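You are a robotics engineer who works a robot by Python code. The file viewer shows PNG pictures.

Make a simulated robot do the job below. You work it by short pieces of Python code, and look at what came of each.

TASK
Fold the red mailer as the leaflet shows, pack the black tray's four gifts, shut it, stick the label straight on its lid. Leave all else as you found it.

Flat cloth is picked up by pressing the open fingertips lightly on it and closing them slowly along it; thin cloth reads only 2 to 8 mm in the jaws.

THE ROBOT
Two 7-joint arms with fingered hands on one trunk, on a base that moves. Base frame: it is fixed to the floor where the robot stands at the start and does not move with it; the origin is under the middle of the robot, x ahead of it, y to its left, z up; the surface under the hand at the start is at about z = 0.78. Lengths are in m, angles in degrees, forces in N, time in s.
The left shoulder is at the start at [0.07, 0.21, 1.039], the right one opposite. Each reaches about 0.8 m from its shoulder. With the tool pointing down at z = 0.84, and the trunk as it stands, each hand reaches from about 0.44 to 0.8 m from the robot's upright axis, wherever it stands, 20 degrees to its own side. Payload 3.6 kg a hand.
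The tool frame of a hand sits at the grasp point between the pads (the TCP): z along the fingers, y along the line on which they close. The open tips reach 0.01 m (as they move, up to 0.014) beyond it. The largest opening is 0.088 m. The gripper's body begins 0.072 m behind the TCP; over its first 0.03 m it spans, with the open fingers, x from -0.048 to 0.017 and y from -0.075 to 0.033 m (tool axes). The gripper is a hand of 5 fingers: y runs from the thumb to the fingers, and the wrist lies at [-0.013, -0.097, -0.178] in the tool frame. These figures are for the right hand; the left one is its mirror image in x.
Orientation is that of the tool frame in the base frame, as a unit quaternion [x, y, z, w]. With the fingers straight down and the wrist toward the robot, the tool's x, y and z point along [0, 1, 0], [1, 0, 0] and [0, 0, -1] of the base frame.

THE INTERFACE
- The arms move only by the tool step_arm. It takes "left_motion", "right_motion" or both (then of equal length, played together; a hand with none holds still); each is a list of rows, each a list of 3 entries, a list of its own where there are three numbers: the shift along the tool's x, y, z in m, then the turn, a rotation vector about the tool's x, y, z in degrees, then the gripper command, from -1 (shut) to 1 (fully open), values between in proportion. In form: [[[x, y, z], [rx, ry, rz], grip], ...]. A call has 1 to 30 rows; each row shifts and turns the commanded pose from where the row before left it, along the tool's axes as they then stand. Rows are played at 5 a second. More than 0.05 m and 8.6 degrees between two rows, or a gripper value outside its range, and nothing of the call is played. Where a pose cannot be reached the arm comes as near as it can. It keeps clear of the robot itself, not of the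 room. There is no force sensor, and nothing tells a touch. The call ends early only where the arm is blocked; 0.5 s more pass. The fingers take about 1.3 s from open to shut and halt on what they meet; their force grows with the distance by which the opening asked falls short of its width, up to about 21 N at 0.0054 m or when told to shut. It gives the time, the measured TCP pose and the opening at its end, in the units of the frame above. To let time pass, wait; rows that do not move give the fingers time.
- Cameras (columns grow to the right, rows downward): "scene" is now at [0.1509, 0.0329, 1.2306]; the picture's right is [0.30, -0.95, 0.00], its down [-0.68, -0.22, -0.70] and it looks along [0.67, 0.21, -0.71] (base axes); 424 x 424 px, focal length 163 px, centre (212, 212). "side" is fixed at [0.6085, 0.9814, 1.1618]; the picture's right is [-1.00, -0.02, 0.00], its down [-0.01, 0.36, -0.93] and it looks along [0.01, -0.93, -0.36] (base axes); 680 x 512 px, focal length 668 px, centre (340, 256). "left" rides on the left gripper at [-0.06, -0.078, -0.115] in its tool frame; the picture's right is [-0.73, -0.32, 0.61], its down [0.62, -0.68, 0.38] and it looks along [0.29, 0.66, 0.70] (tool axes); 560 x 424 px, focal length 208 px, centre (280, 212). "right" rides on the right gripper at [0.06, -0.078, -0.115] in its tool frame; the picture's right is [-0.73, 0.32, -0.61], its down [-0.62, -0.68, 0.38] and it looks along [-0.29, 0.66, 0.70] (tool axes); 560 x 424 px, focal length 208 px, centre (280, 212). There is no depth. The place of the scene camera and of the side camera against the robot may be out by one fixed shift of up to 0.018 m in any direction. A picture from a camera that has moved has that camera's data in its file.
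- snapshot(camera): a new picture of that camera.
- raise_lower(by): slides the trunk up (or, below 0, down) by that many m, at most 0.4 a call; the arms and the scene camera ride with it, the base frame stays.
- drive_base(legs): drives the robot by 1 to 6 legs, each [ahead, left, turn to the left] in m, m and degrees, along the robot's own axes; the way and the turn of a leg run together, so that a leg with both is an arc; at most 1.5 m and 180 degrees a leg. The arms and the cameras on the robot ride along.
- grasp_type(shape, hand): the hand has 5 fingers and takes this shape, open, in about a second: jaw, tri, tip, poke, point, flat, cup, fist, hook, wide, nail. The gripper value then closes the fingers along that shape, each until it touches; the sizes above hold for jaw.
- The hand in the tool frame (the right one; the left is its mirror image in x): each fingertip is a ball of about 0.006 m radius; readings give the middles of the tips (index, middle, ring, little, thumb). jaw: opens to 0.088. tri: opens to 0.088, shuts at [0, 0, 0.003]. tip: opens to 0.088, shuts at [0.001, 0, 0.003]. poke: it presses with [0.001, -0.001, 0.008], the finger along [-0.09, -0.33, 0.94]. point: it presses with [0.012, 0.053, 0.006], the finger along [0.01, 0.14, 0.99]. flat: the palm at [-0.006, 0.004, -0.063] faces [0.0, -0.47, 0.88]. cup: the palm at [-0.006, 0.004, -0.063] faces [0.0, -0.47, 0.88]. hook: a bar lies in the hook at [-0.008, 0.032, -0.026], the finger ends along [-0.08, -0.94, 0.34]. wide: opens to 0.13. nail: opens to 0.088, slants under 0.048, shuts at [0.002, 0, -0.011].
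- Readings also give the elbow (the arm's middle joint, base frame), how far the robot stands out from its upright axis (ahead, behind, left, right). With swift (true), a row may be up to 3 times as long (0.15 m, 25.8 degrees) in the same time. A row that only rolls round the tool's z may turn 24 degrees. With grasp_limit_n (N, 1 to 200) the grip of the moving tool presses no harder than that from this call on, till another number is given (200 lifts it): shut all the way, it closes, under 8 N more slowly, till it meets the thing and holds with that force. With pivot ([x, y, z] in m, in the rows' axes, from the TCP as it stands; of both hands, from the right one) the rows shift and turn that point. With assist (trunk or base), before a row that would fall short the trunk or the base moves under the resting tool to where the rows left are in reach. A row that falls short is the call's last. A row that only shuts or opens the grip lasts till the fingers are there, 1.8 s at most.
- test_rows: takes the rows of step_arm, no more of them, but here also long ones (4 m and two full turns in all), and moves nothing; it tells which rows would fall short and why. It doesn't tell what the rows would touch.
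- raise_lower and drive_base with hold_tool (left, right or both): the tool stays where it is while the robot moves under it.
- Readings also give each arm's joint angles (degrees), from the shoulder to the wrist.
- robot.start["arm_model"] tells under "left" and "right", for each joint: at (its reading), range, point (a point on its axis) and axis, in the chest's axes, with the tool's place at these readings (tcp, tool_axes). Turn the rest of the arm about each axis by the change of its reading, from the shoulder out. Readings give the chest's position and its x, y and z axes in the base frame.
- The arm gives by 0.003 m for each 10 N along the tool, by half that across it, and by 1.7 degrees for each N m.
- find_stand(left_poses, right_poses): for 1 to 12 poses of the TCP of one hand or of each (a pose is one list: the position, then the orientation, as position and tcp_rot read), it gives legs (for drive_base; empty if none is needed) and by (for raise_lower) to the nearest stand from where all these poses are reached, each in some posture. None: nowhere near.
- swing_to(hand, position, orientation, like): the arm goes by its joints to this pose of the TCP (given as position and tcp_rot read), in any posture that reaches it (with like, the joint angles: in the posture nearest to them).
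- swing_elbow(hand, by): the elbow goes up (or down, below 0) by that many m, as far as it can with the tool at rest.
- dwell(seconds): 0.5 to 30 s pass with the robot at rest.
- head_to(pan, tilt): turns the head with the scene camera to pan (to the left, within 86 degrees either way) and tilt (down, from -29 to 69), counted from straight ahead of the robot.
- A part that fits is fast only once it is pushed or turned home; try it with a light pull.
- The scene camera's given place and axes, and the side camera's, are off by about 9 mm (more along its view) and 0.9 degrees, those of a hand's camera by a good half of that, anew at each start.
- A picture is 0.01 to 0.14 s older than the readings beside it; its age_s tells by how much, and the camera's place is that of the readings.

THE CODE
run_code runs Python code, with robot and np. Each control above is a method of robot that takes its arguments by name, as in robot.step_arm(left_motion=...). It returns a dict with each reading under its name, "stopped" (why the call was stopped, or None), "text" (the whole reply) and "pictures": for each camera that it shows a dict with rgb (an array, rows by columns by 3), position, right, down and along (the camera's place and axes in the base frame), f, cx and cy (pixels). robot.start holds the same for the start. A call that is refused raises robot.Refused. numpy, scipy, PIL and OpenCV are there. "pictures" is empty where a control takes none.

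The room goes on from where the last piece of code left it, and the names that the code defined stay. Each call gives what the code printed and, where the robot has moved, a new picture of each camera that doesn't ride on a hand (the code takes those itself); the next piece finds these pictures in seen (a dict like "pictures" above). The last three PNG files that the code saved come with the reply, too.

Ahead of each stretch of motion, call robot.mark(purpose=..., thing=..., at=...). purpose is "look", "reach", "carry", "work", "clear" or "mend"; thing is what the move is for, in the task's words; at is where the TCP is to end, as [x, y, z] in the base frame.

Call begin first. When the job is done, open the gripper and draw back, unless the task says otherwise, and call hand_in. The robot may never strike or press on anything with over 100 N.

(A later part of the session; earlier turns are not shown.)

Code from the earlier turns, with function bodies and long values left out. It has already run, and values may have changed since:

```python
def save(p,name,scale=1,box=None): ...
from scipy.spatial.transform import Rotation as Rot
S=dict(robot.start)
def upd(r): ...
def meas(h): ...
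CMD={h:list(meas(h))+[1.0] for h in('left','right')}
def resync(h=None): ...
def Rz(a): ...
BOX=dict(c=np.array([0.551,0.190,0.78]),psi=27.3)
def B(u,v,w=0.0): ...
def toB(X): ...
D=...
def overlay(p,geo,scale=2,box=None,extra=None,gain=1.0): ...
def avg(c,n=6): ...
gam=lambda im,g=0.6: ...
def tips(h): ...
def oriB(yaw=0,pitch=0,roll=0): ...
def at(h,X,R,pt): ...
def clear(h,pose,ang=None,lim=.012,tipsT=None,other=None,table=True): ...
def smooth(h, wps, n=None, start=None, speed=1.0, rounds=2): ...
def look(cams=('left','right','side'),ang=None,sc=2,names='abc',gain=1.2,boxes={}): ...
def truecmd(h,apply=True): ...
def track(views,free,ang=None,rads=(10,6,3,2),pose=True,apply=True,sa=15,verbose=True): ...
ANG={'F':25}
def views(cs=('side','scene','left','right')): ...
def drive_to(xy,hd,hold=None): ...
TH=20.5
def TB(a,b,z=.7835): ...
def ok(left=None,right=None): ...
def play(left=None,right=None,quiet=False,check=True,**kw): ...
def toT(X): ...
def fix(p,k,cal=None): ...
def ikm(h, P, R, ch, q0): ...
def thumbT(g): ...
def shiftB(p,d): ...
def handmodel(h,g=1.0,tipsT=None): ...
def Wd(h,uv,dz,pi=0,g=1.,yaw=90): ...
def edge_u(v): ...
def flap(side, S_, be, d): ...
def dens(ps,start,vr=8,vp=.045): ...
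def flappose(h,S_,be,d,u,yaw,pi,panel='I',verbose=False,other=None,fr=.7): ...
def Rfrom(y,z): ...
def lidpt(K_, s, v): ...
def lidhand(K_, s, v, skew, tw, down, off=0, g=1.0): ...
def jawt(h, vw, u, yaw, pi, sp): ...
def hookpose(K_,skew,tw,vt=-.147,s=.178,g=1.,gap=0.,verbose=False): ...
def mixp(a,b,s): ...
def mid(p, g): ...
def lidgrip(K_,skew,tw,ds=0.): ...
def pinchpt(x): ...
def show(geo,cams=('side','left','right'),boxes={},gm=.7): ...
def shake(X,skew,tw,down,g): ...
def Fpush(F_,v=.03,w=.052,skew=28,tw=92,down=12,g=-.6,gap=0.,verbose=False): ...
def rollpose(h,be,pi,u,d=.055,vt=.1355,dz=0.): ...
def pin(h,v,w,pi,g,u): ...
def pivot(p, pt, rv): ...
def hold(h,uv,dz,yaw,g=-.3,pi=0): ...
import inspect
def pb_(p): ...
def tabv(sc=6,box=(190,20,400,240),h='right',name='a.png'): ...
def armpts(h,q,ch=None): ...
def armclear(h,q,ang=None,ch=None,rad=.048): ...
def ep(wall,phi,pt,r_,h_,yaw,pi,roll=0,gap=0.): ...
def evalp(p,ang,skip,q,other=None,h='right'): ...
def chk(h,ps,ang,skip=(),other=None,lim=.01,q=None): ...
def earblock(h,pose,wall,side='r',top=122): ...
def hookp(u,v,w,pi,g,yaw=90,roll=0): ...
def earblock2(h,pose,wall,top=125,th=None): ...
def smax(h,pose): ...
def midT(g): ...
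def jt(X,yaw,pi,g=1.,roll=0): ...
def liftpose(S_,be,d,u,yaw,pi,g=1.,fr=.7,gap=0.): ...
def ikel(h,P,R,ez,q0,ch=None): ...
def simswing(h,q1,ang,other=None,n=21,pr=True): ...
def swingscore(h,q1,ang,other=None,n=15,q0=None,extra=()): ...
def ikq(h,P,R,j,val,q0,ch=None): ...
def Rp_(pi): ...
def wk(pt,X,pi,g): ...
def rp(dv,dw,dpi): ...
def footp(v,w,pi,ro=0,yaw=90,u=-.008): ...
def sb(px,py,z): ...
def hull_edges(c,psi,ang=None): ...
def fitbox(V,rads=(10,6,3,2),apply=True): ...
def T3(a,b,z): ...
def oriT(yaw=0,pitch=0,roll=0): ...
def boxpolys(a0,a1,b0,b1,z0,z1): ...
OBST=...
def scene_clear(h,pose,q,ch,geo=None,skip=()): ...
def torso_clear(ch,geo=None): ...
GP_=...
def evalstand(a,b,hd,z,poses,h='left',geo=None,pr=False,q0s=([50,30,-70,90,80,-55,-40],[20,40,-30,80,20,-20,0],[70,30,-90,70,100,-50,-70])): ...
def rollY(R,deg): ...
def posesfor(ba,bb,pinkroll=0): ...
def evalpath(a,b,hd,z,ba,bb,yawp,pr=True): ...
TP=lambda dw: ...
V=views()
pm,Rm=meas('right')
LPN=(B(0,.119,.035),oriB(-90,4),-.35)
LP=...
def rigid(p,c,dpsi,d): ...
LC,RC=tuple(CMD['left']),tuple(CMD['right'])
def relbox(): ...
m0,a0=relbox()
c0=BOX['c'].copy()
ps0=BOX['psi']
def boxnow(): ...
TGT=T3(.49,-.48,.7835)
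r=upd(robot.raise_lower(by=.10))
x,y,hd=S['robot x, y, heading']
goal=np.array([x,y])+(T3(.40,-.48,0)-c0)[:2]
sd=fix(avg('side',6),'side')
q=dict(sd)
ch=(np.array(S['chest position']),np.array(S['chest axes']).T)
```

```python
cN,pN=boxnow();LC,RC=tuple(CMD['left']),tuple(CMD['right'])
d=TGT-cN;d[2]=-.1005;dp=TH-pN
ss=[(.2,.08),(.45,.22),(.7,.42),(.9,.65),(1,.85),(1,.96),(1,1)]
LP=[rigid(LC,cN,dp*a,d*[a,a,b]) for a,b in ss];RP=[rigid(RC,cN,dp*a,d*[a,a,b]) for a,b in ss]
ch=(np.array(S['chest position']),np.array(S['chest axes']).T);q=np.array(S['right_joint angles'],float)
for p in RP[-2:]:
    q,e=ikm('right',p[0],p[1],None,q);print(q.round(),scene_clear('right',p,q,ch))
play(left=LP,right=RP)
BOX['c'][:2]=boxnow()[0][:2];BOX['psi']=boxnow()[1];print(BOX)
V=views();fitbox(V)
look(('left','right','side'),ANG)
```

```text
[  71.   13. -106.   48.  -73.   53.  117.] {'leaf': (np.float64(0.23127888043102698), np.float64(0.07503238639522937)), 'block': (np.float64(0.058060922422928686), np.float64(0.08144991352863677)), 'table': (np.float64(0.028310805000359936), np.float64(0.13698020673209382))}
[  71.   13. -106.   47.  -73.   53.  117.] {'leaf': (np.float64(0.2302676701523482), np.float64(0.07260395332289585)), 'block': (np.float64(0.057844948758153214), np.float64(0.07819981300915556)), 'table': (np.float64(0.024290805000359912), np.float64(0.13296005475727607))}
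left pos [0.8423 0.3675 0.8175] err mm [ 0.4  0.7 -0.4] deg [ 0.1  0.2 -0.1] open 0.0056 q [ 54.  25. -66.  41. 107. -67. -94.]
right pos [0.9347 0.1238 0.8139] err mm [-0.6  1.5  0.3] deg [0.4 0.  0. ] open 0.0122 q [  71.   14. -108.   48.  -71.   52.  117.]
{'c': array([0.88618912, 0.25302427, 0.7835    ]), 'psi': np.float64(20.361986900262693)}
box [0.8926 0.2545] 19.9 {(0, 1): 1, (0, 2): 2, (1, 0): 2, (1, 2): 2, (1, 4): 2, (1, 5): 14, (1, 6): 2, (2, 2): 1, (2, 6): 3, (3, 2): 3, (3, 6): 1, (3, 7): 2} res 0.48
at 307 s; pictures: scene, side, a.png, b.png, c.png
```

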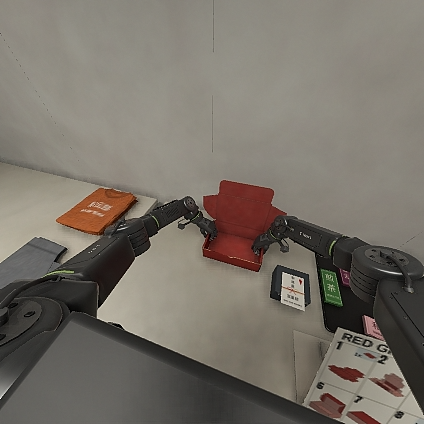

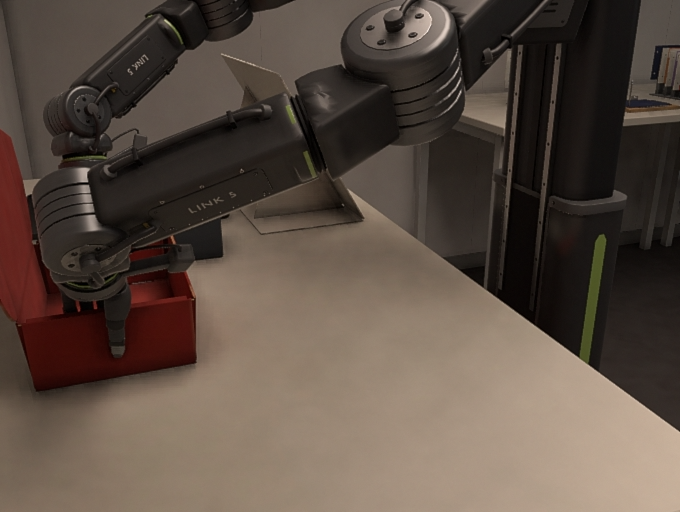

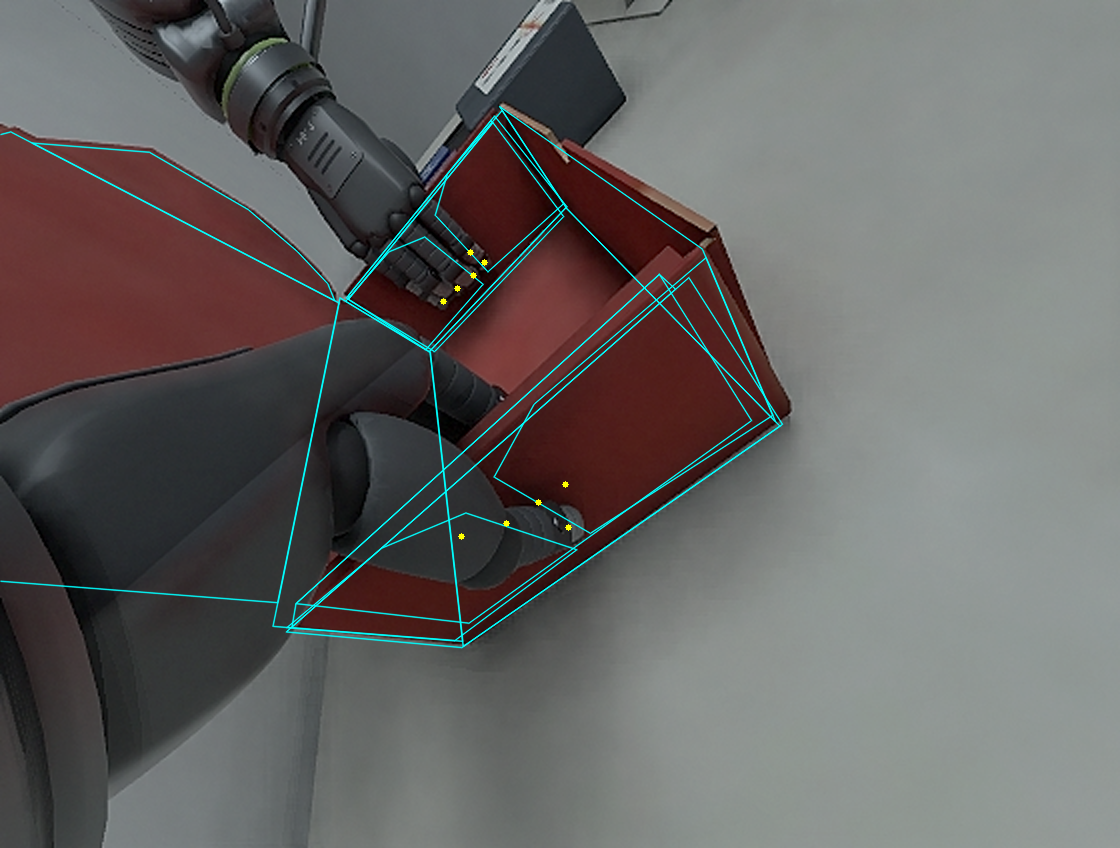

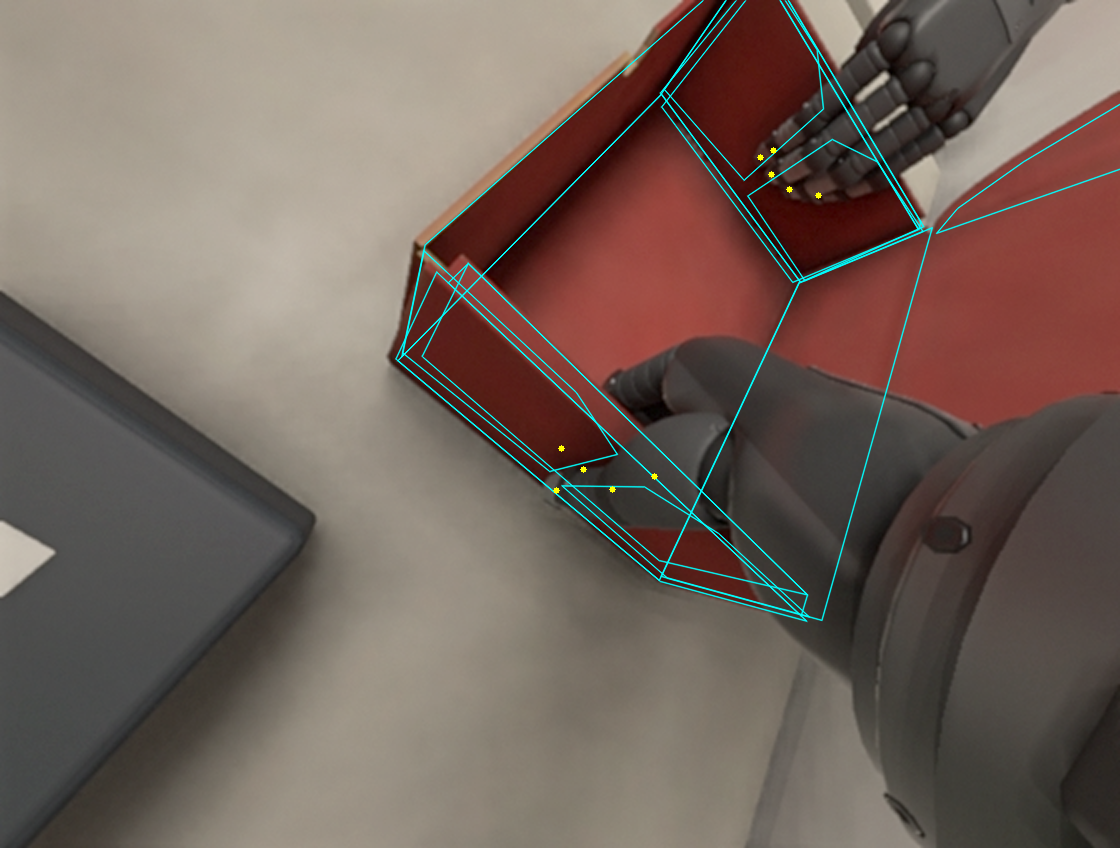

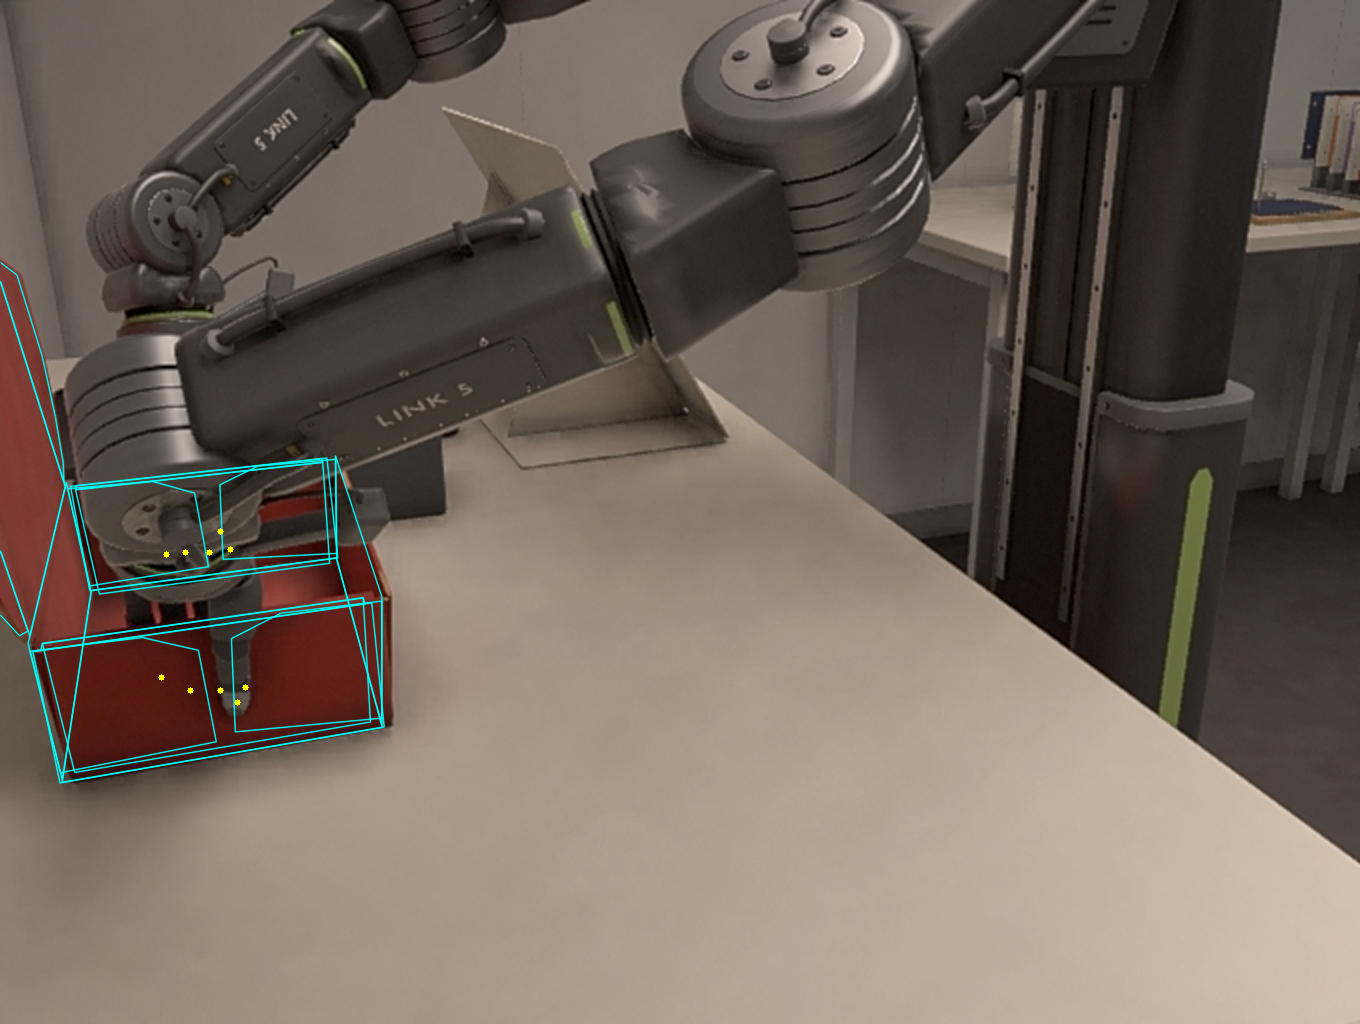

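```python
import inspect
print(ANG,BOX,D)
print(GP_)
look(('scene','side','right'),ANG)
```

```text
{'F': 85, 'eFl': 90, 'eFr': 90, 'Sl': 90, 'Sr': 90, 'K': 88, 'lid': -4.2, 'eKl': 90, 'Rl': 90, 'Il': 90, 'Dr': 0, 'eKr': 90, 'Rr': 90, 'Ir': 90} {'c': array([0.8926248 , 0.25445553, 0.7835    ]), 'psi': np.float64(19.88209137594069)} {'a': 0.1254645262823413, 'b': 0.08159000000000001, 'af': 0.1231423736996565, 'hf': 0.07761, 'hb': 0.07950188241536117, 'e': 0.07695750276741649, 'e0': 0.0044775, 'e1': 0.0751225, 'e2': 0.0719385, 'e3': 0.0594015, 'ec': 0.05195282048299091, 'll': 0.15878018253849585, 'al': 0.11486473303963358, 'at': 0.10995233502657963, 'tl': 0.07021294813196642, 'dl': 0.06784762792229816, 'd1': 0.15165635184076262, 'd2': 0.12754520523543209, 'd3': 0.07163992700592858, 'hs': 0.07572200829490734, 'ws': 0.008062008294907337, 'hi': 0.07569543266750348, 'bi0': 0.07900778876894698, 'bi1': 0.07608046891218904, 'bs': 0.082585, 'sv': 0.11939999999999999, 'su': 0.042785, 'sl': 0.0164175}
{'green': (array([ 0.98532241, -0.15891372,  0.79      ]), array([[ 0.93667219,  0.35020738,  0.        ],
       [ 0.35020738, -0.93667219,  0.        ],
       [ 0.        ,  0.        , -1.        ]]), 0.8), 'purple': (array([ 1.09203618, -0.18734208,  0.79      ]), array([[ 0.93667219,  0.35020738,  0.        ],
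       [ 0.35020738, -0.93667219,  0.        ],
       [ 0.        ,  0.        , -1.        ]]), 0.4), 'blue': (array([ 1.12088385, -0.25022142,  0.79      ]), array([[ 0.93667219,  0.35020738,  0.        ],
       [ 0.35020738, -0.93667219,  0.        ],
       [ 0.        ,  0.        , -1.        ]]), 0.8), 'pink': (array([ 0.93526702, -0.35912226,  0.787     ]), array([[ 0.38268343, -0.92387953,  0.        ],
       [-0.92387953, -0.38268343,  0.        ],
       [ 0.        ,  0.        , -1.        ]]), 0.7)}
at 307 s; pictures: a.png, b.png, c.png
```

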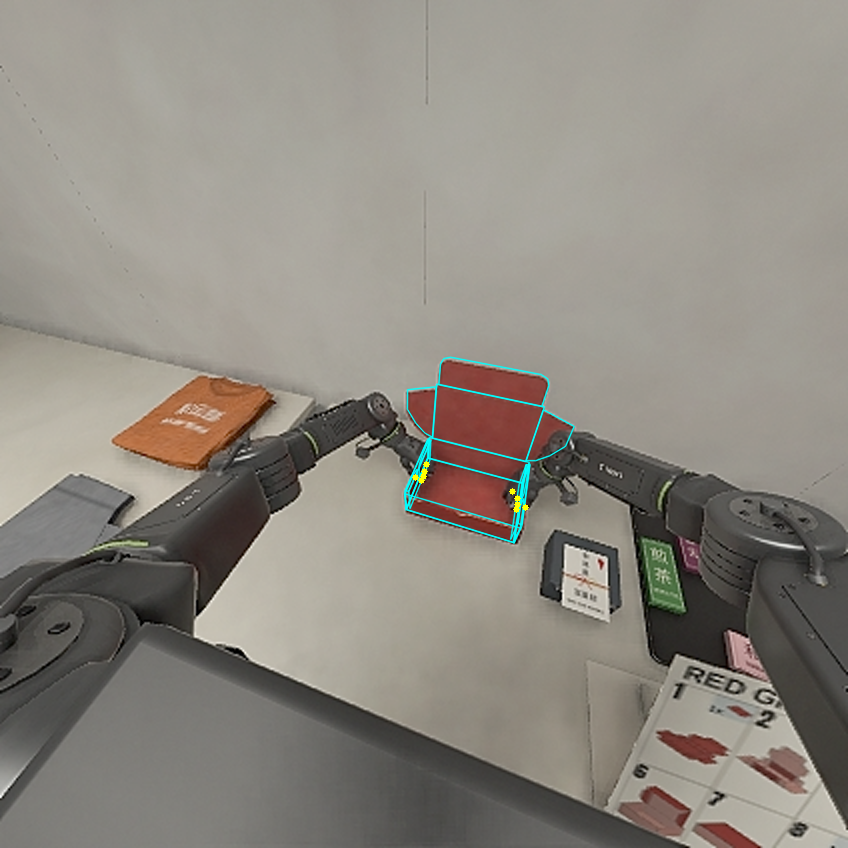

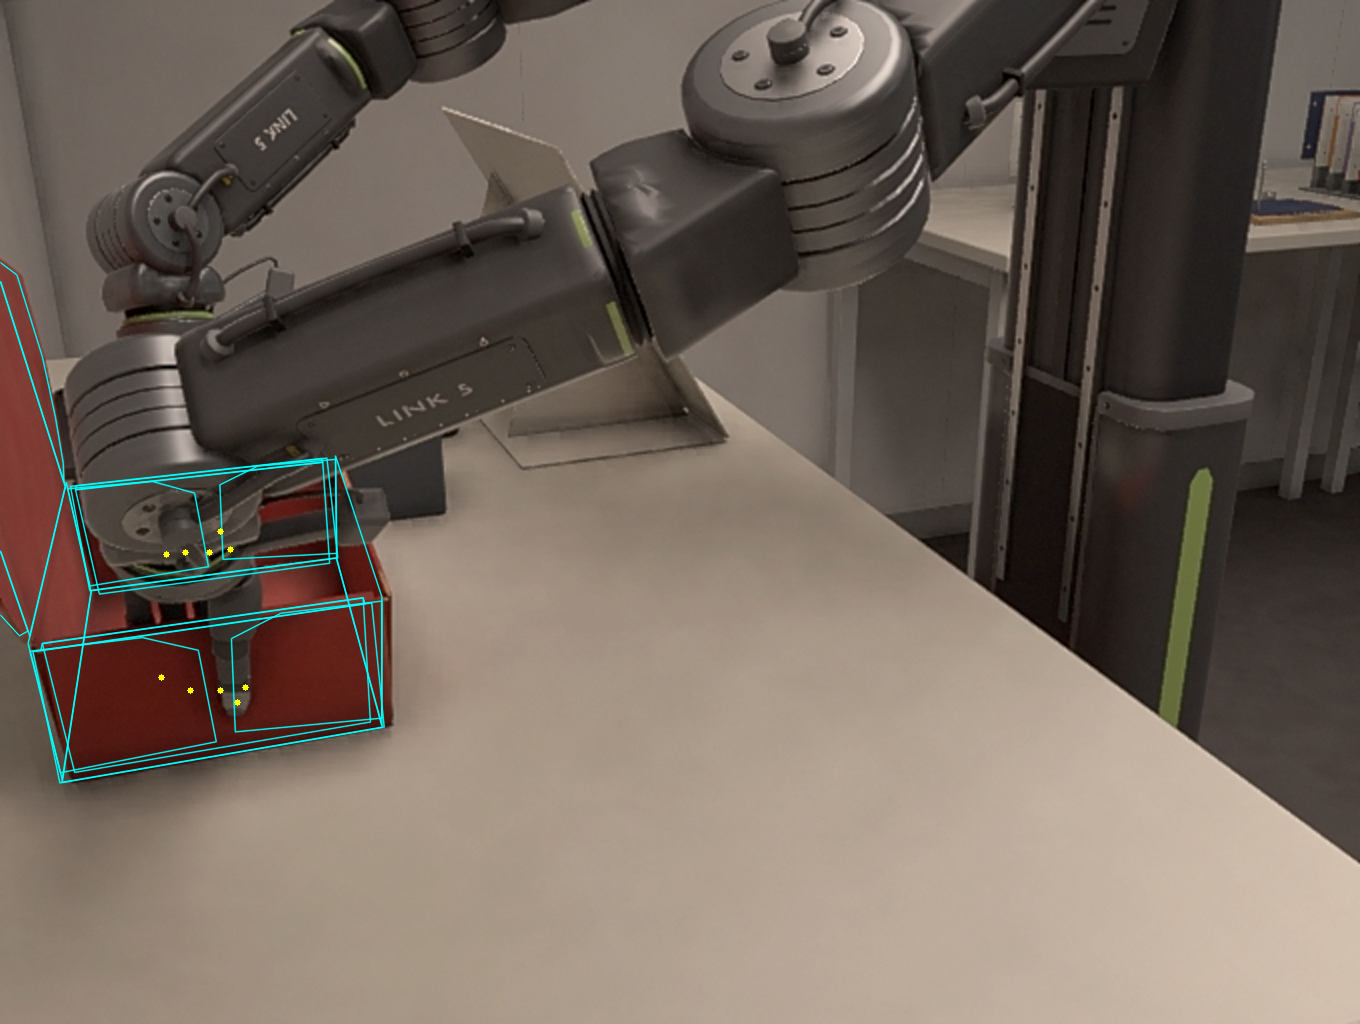

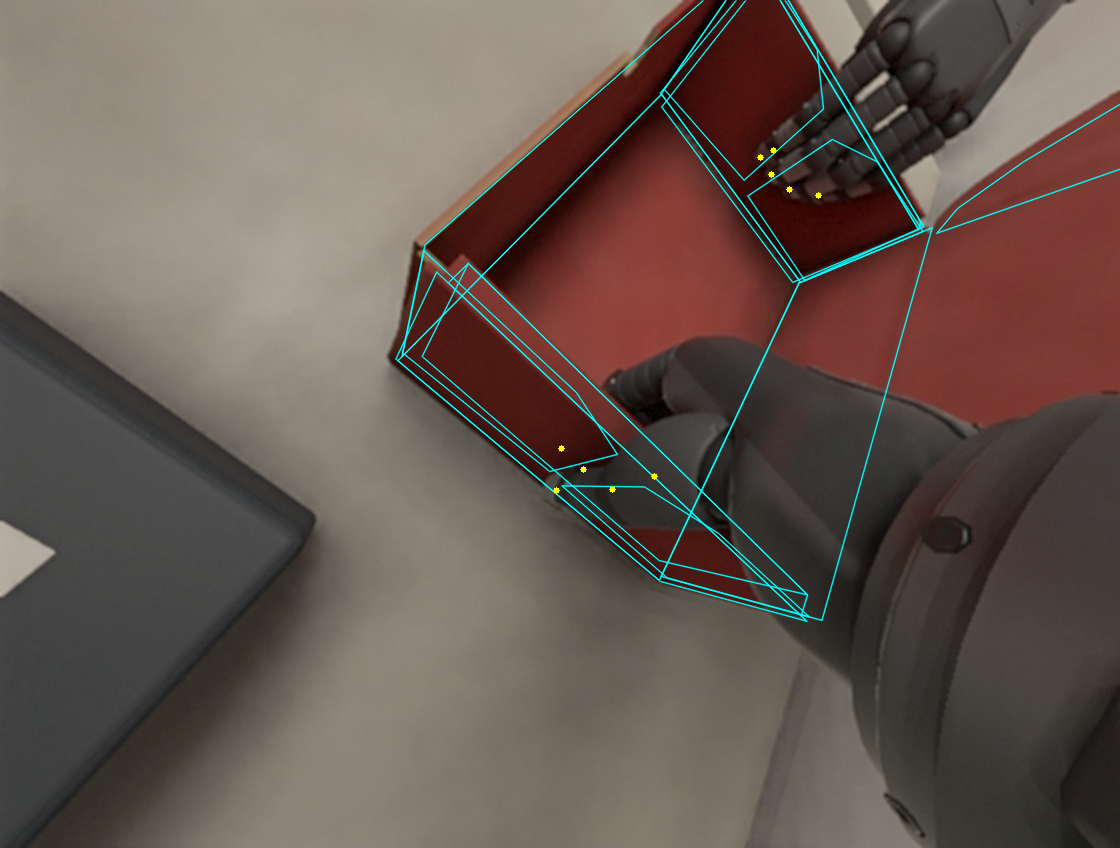

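```python
BOX['c']=np.array([.888,.2535,.7835]);BOX['psi']=20.2
p=fix(avg('left',4),'left');q=dict(p);q['rgb']=gam(p['rgb'],.6)
save(overlay(q,None,2.4),'a.png')
for h in CMD: print(h,toB(CMD[h][0]),toB(meas(h)[0]),CMD[h][2],toB(tips(h)).round(3))
print({k:S[k] for k in S if k not in('text','pictures')})
```

```text
left [-0.00415511  0.12220867  0.03441925] [-0.00352514  0.12276833  0.034     ] -1.0 [[-0.008  0.112  0.032]
 [ 0.005  0.112  0.032]
 [ 0.02   0.112  0.035]
 [ 0.033  0.113  0.045]
 [-0.003  0.128  0.032]]
right [-0.00094115 -0.13948764  0.03008981] [-0.00095755 -0.13784797  0.0304    ] -1.0 [[-0.007 -0.116  0.021]
 [ 0.007 -0.117  0.021]
 [ 0.022 -0.116  0.023]
 [ 0.034 -0.101  0.03 ]
 [-0.002 -0.134  0.029]]
{'stopped': None, 't': 307.0, 'left_position': [0.8423, 0.3675, 0.8175], 'left_tcp_rot': [0.984, 0.178, 0.007, 0.031], 'left_opening': 0.0056, 'left_shape': 'wide', 'left_fingertips': [[-0.0043, 0.0101, 0.0031], [0.0086, 0.0111, 0.0029], [0.0231, 0.0106, -0.0001], [0.0362, 0.011, -0.0105], [0.0003, -0.0058, 0.0015]], 'left_joint angles': [54.4, 25.4, -65.8, 40.8, 106.8, -67.3, -94.3], 'left_elbow': [0.547, 0.407, 1.0998], 'right_position': [0.9347, 0.1238, 0.8139], 'right_tcp_rot': [-0.185, 0.969, -0.159, 0.032], 'right_opening': 0.0122, 'right_shape': 'jaw', 'right_fingertips': [[0.0052, 0.0233, 0.0017], [-0.0084, 0.0228, 0.0024], [-0.0239, 0.0228, -0.0003], [-0.0354, 0.0345, -0.0108], [0.0005, 0.0044, 0.0004]], 'right_joint angles': [71.4, 13.5, -107.6, 48.3, -71.2, 51.5, 116.8], 'right_elbow': [0.7985, -0.1108, 1.1539], 'trunk travel left (down, up)': [-0.794, 0.146], 'robot x, y, heading': [0.3707, -0.0039, 21.4], 'stands out': [0.634, 0.267, 0.387, 0.329], 'chest position': [0.3787, -0.0013, 1.2576], 'chest axes': [[0.931, 0.3649, -0.0037], [-0.3649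, 0.931, -0.0005], [0.0032, 0.0018, 1.0]], 'head pan, tilt': [17.7, 45.1], 'arm_model': {'left': {'at': [-34.92, 69.52, 56.26, 128.76, 74.51, -81.0, 21.32], 'range': [[-66.0, 170.0], [-23.0, 147.0], [-147.0, 147.0], [2.0, 144.0], [-164.0, 164.0], [-81.0, 81.0], [-172.0, 172.0]], 'point': [[0.0676, 0.141, 0.0005], [0.0676, 0.2089, 0.0006], [0.0493, 0.2952, -0.0258], [0.0326, 0.5049, -0.0778], [0.1216, 0.4979, -0.0382], [0.2854, 0.4266, 0.0472], [0.3187, 0.4266, 0.0034]], 'axis': [[0.0, -1.0, -0.0013], [0.8213, 0.0008, -0.5705], [0.1996, -0.9372, 0.2861], [0.3861, -0.1931, -0.902], [-0.8273, 0.3601, -0.4312], [-0.2902, -0.9311, -0.2209], [-0.6045, -0.0006, 0.7966]], 'slides': [False, False, False, False, False, False, False], 'tcp': [0.3829, 0.4141, -0.1303], 'tool_axes': [[0.0006, 1.0, 0.0012], [1.0, -0.0006, 0.0034], [0.0034, 0.0012, -1.0]]}, 'right': {'at': [101.7, 22.47, -91.11, 93.37, -114.29, 80.9, -106.93], 'range': [[-66.0, 170.0], [-23.0, 147.0], [-147.0, 147.0], [2.0, 144.0], [-164.0, 164.0], [-81.0, 81.0], [-172.0, 172.0]], 'point': [[0.0676, -0.1437, 0.0001], [0.0676, -0.2117, 0.0], [0.1509, -0.2469, 0.0174], [0.3561, -0.3021, 0.0597], [0.4133, -0.2236, 0.0699], [0.4774, -0.0365, 0.0797], [0.5107, -0.0364, 0.0359]], 'axis': [[0.0, -1.0, -0.0013], [0.2049, 0.0013, -0.9788], [0.9045, -0.3824, 0.1889], [-0.1977, 0.0166, 0.9801], [0.3241, 0.9447, 0.0494], [-0.7619, 0.2916, -0.5783], [0.605, 0.0016, -0.7963]], 'slides': [False, False, False, False, False, False, False], 'tcp': [0.575, -0.0236, -0.0977], 'tool_axes': [[-0.0006, 1.0, 0.0015], [1.0, 0.0006, 0.0039], [0.0039, 0.0015, -1.0]]}}, "right joints allow a turn about the tool's z of": [20.0, -10.0], "left joints allow a turn about the tool's z of": [10.0, -40.0], 'left hand out of reach, approached as far as the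 arm can': 'row 7 (row 7: joint 3, 5 at its end (1 is at the shoulder); short by 0.007 m and 3.0 degrees)'}
at 307 s; pictures: a.png
```

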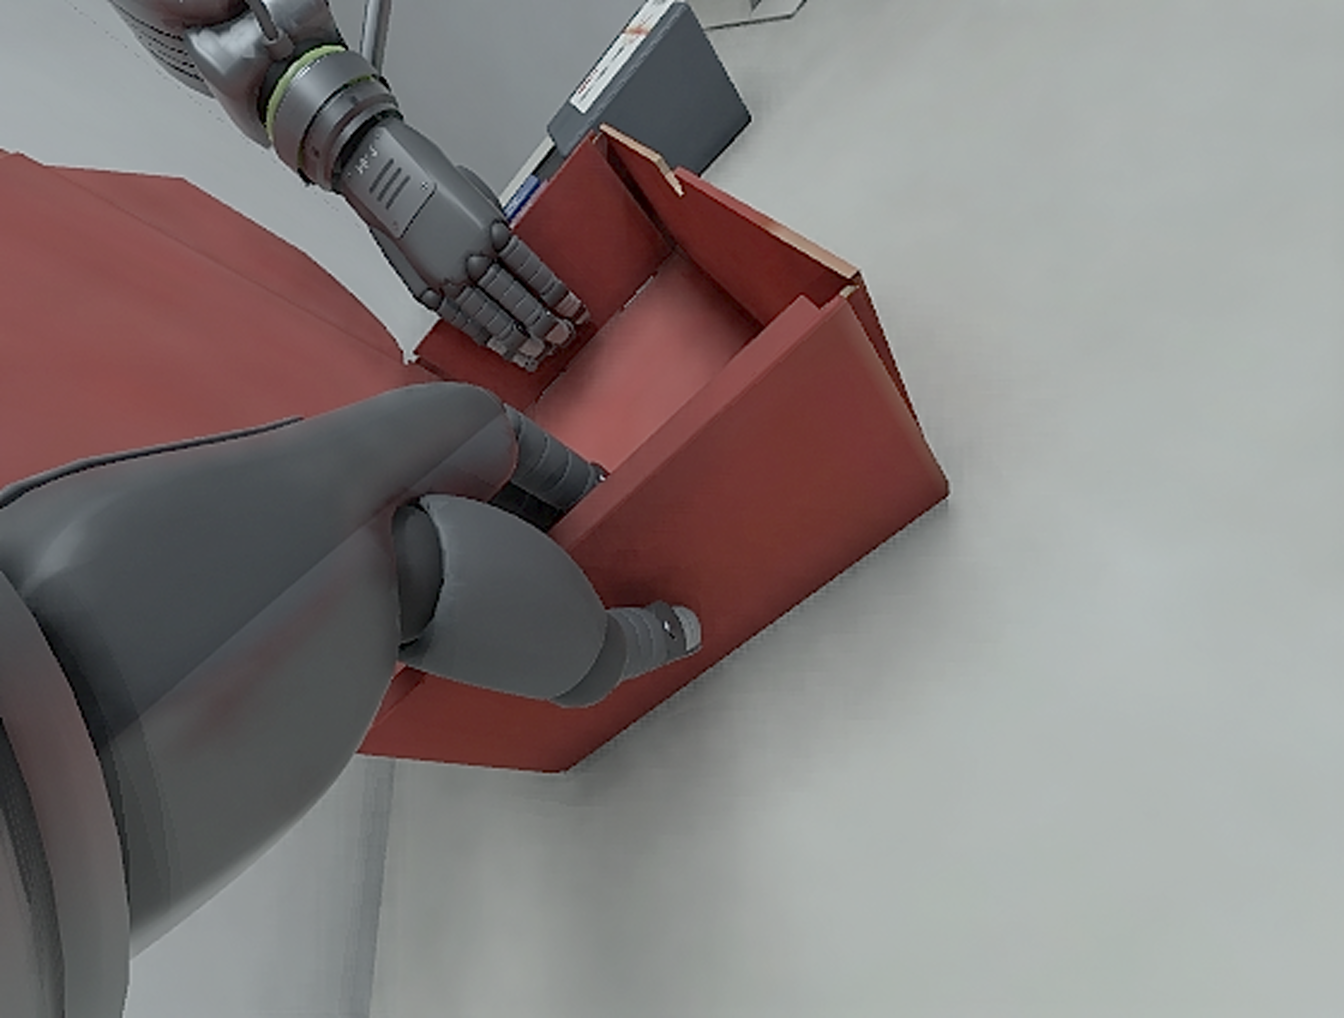

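```python
P0,R0_,g0=CMD['right'];R0_=np.array(R0_)
def Rr(pi): return oriB(90,pi)
print((np.degrees(Rot.from_matrix(R0_@Rr(-22).T).as_rotvec())).round(1))
for pi in(-22,-10,0):
  for g in (.2,):
    R=Rr(pi);p=(at('right',B(.0,-.123,.0775+.006),R,midT(g)),R,g)
    q,e=ikm('right',p[0],p[1],None,np.array(S['right_joint angles']));print(pi,q.round(),round(e,1),clear('right',p,ANG),scene_clear('right',p,q,None))
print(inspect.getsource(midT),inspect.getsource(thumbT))
print(OBST)
```

```text
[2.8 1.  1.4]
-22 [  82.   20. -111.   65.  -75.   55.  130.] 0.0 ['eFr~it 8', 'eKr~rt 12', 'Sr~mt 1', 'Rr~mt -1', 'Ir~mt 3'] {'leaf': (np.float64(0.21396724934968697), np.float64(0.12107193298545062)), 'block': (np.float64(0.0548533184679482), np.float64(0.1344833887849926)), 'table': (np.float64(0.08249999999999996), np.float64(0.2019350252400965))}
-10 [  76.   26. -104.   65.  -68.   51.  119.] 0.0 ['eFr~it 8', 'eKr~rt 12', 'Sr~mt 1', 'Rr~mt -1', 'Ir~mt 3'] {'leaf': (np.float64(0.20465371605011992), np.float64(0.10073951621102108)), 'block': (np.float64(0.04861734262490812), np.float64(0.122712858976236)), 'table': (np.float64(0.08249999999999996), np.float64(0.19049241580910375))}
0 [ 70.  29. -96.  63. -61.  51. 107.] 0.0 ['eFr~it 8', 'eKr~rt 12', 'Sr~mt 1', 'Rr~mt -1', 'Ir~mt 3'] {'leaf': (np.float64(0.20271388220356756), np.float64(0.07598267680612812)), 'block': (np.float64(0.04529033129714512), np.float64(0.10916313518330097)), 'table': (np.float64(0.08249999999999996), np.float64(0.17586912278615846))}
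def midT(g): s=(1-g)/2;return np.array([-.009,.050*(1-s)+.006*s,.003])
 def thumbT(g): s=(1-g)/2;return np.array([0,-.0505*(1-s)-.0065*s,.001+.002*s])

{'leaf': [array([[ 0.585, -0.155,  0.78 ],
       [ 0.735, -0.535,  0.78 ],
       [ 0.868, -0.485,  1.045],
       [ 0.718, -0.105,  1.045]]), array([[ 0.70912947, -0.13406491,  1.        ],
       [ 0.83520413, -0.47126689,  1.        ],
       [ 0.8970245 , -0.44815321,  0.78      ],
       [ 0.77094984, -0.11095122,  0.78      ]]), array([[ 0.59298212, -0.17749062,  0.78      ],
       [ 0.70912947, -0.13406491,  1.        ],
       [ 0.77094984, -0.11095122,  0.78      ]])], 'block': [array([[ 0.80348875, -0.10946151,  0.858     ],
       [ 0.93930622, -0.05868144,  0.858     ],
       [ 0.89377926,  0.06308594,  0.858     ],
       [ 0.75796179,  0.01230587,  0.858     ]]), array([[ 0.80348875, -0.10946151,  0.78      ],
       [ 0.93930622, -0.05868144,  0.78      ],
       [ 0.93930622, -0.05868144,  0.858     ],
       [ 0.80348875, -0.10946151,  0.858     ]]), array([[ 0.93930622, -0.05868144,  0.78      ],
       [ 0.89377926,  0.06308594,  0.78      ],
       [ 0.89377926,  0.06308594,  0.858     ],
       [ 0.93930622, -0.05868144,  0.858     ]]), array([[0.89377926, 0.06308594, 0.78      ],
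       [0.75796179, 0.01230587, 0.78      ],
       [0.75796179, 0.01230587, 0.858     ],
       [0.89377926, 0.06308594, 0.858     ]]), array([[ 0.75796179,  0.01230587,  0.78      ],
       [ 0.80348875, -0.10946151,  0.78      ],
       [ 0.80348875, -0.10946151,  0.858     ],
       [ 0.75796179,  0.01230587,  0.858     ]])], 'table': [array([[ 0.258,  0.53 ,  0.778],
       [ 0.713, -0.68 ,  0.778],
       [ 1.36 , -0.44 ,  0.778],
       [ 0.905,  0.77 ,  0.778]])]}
at 307 s; pictures: none, as the robot has not moved
```

```python
P0,R0_,g0=CMD['right'];P0=np.array(P0);R0_=np.array(R0_)
g=.2;R=Rr(-18)
top=lambda dz:(at('right',B(.0,-.122,.0775+.006+dz),R,midT(g)),R,g)
ps=[(P0,R0_,g)]
ps+=smooth('right',[(P0+[0,0,.070]+TB(0,.004,0)-TB(0,0,0),R0_,g),top(.012)],start=ps[-1],speed=.8)
chk('right',ps,ANG,other=tuple(CMD['left']))
robot.mark(purpose='work',thing='right double wall of the mailer',at=top(-.006)[0].tolist())
play(right=ps)
print(toB(tips('right')).round(4))
p=fix(avg('left',4),'left');q=dict(p);q['rgb']=gam(p['rgb'],.6)
save(overlay(q,None,6,(160,40,360,220)),'a.png')
look(('right','side'),ANG,names='bc',boxes={'side':(0,150,300,420)})
```

```text
r 0 [-0.001 -0.139  0.03 ] [  71.   13. -108.   47.  -71.   52.  117.] 0.0 ['eFr~it 6', 'eKr~mt 7', 'Sr~it 9', 'Ir~it -1']
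  r 1 [-0.001 -0.138  0.059] [  75.   16. -108.   54.  -72.   53.  121.] 0.0 ['eFr~it 8', 'eKr~mt 9', 'Ir~it 0']
  r 2 [-0.001 -0.137  0.088] [  79.   18. -108.   59.  -72.   54.  125.] 0.0 ['Rr~it 2', 'Ir~it 1']
right pos [0.9315 0.1073 0.893 ] err mm [-0.5 -0.5  1.1] deg [-0.2 -0.1  0.1] open 0.0553 q [  82.   23. -109.   68.  -73.   54.  128.]
[[-1.460e-02 -1.211e-01  9.560e-02]
 [-1.000e-04 -1.224e-01  9.650e-02]
 [ 1.300e-02 -1.208e-01  9.910e-02]
 [ 2.630e-02 -1.165e-01  1.086e-01]
 [-9.800e-03 -1.846e-01  1.174e-01]]
at 311 s; pictures: scene, side, a.png, b.png, c.png
```

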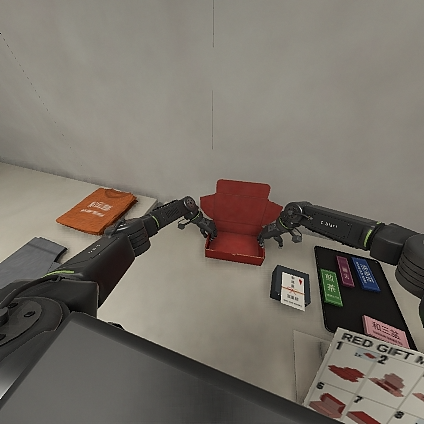

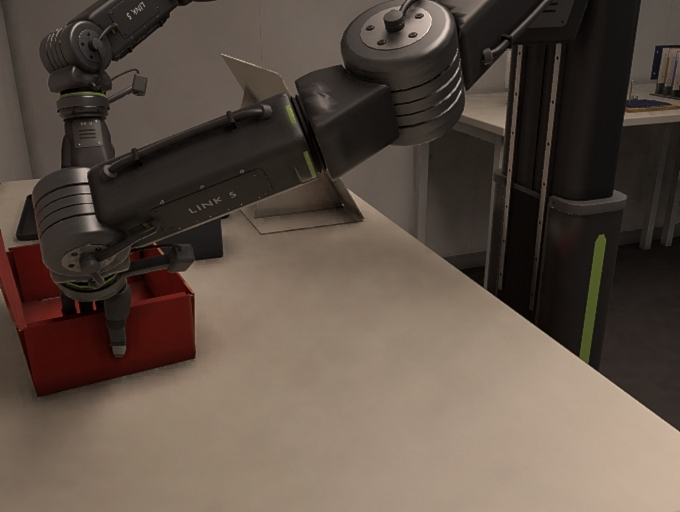

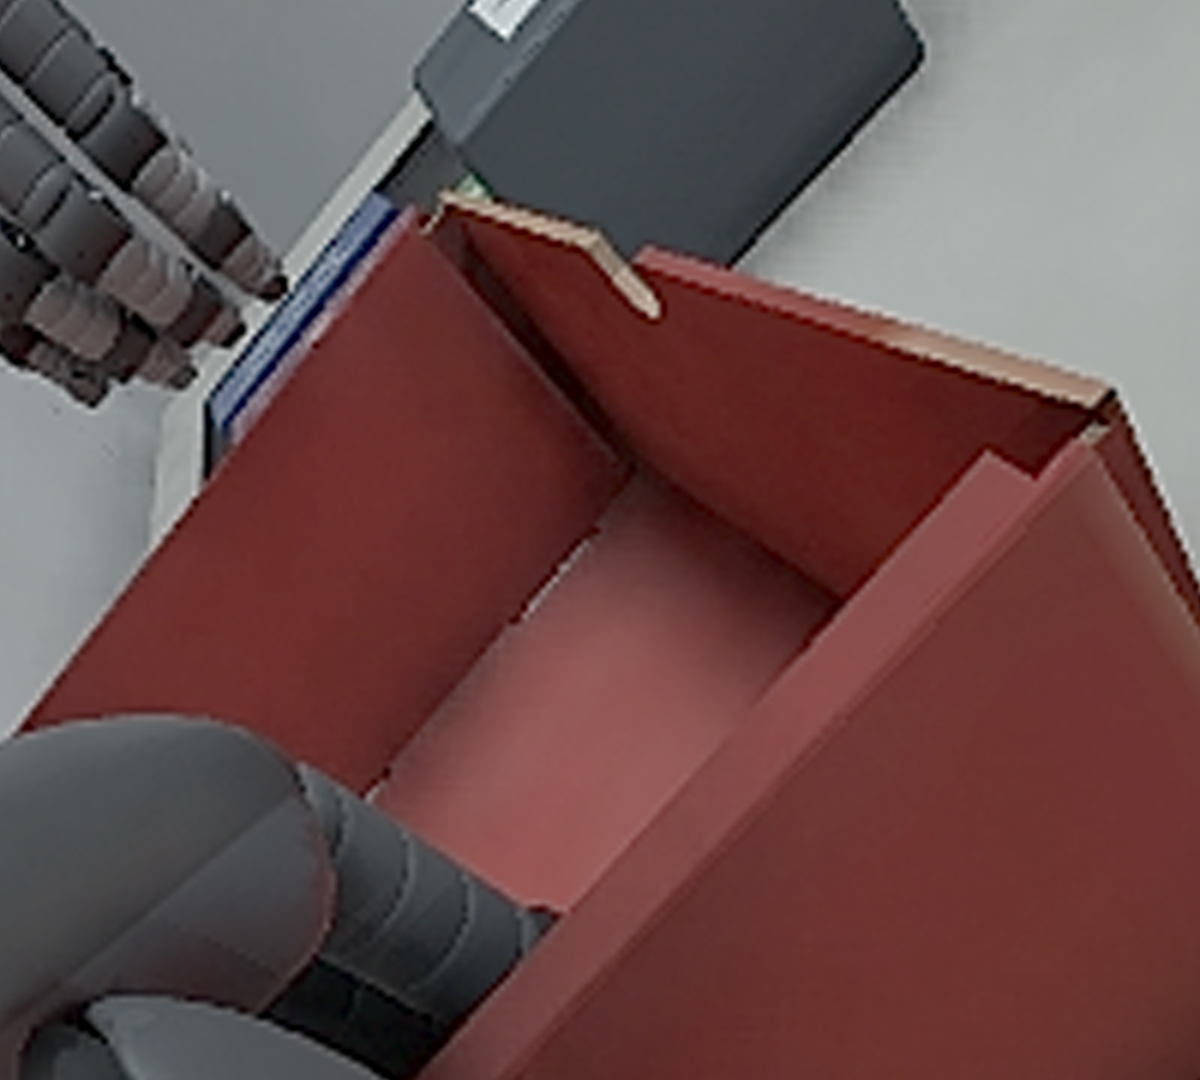

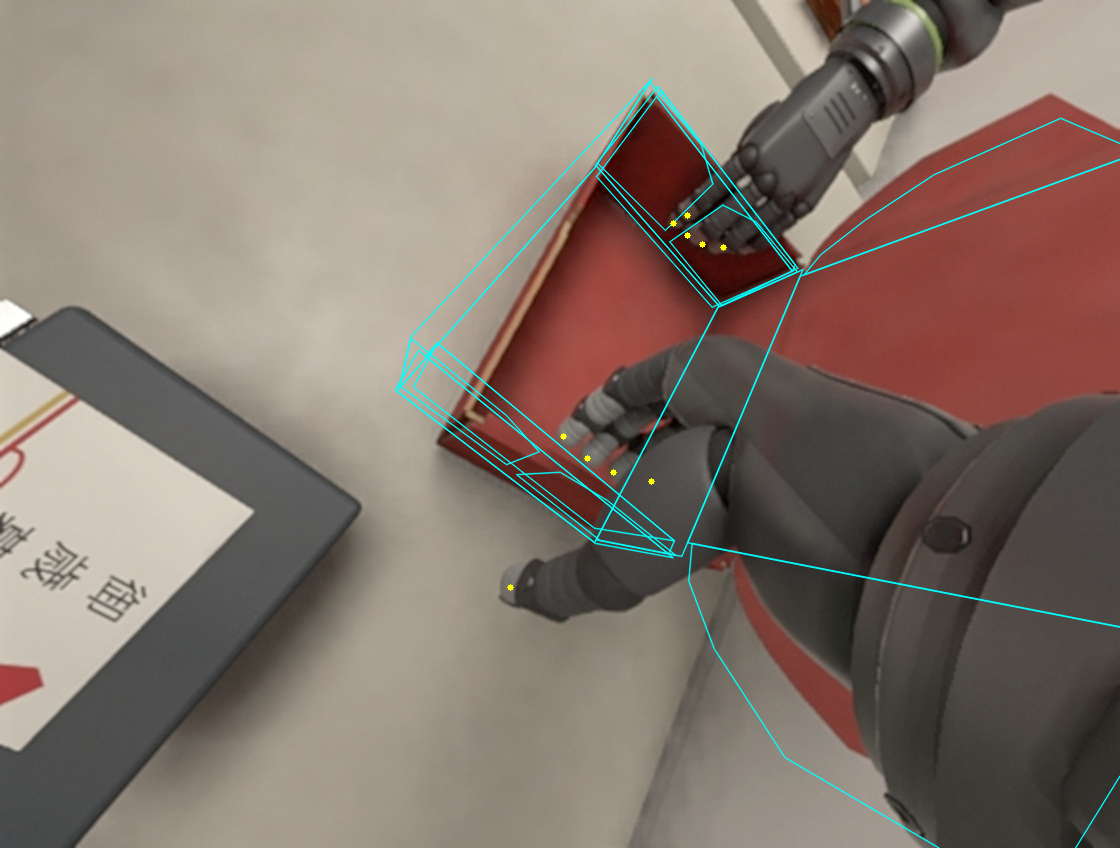

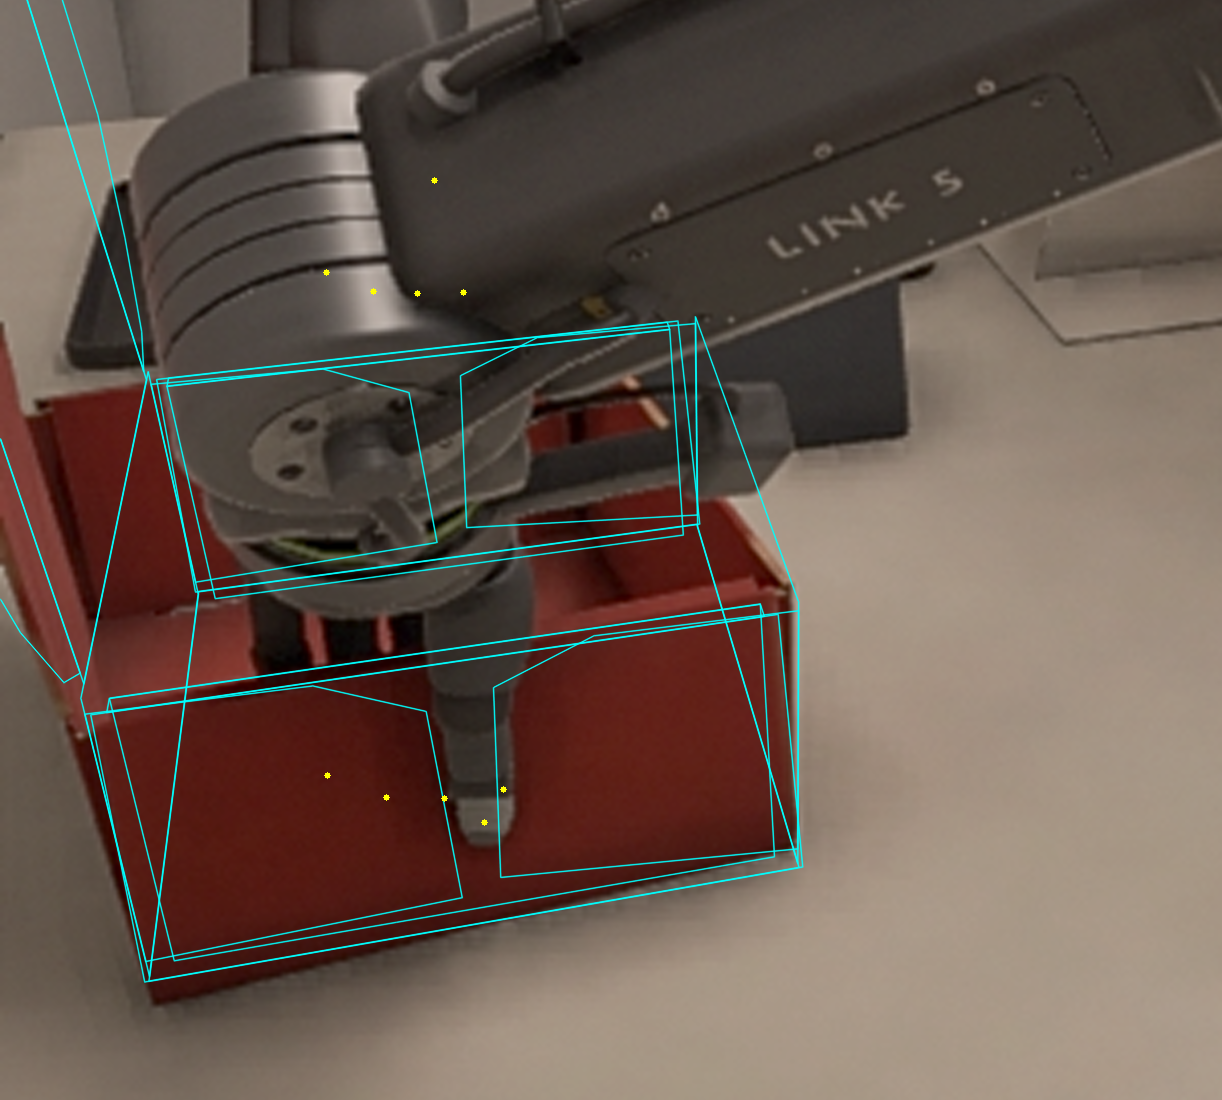

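```python
V=views()
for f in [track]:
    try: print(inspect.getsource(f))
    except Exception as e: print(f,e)
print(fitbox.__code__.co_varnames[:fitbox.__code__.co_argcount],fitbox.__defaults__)
piv=B(0,.12,0);dps=10
BOX['c']=piv+Rz(dps)@(BOX['c']-piv);BOX['psi']+=dps
print(BOX)
look(('right','side','scene'),ANG,names='abc',boxes={'side':(0,150,300,420),'scene':(170,160,320,310),'right':(150,20,450,320)})
```

```text
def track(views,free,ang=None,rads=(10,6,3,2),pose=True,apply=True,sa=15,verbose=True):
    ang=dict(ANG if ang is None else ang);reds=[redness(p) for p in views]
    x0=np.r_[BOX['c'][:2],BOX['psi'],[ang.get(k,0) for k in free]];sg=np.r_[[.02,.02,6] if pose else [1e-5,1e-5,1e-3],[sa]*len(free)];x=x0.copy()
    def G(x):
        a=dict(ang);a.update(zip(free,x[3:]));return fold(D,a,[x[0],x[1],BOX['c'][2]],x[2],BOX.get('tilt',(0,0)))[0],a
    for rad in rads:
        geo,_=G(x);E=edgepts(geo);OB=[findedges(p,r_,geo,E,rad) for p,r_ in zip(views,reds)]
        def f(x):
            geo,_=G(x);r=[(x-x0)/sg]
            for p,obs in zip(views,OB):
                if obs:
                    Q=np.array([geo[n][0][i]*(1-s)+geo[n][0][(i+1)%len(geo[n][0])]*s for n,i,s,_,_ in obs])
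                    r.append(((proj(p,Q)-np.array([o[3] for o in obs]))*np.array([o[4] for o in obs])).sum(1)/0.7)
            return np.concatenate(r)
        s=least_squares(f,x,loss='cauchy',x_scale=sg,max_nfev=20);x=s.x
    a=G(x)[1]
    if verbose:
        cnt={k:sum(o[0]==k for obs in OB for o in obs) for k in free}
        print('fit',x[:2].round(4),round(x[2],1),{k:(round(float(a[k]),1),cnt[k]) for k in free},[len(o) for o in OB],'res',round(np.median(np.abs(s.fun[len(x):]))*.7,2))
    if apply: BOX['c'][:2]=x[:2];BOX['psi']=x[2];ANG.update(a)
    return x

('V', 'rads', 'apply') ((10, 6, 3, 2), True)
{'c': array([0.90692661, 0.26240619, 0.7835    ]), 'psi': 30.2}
at 311 s; pictures: a.png, b.png, c.png
```

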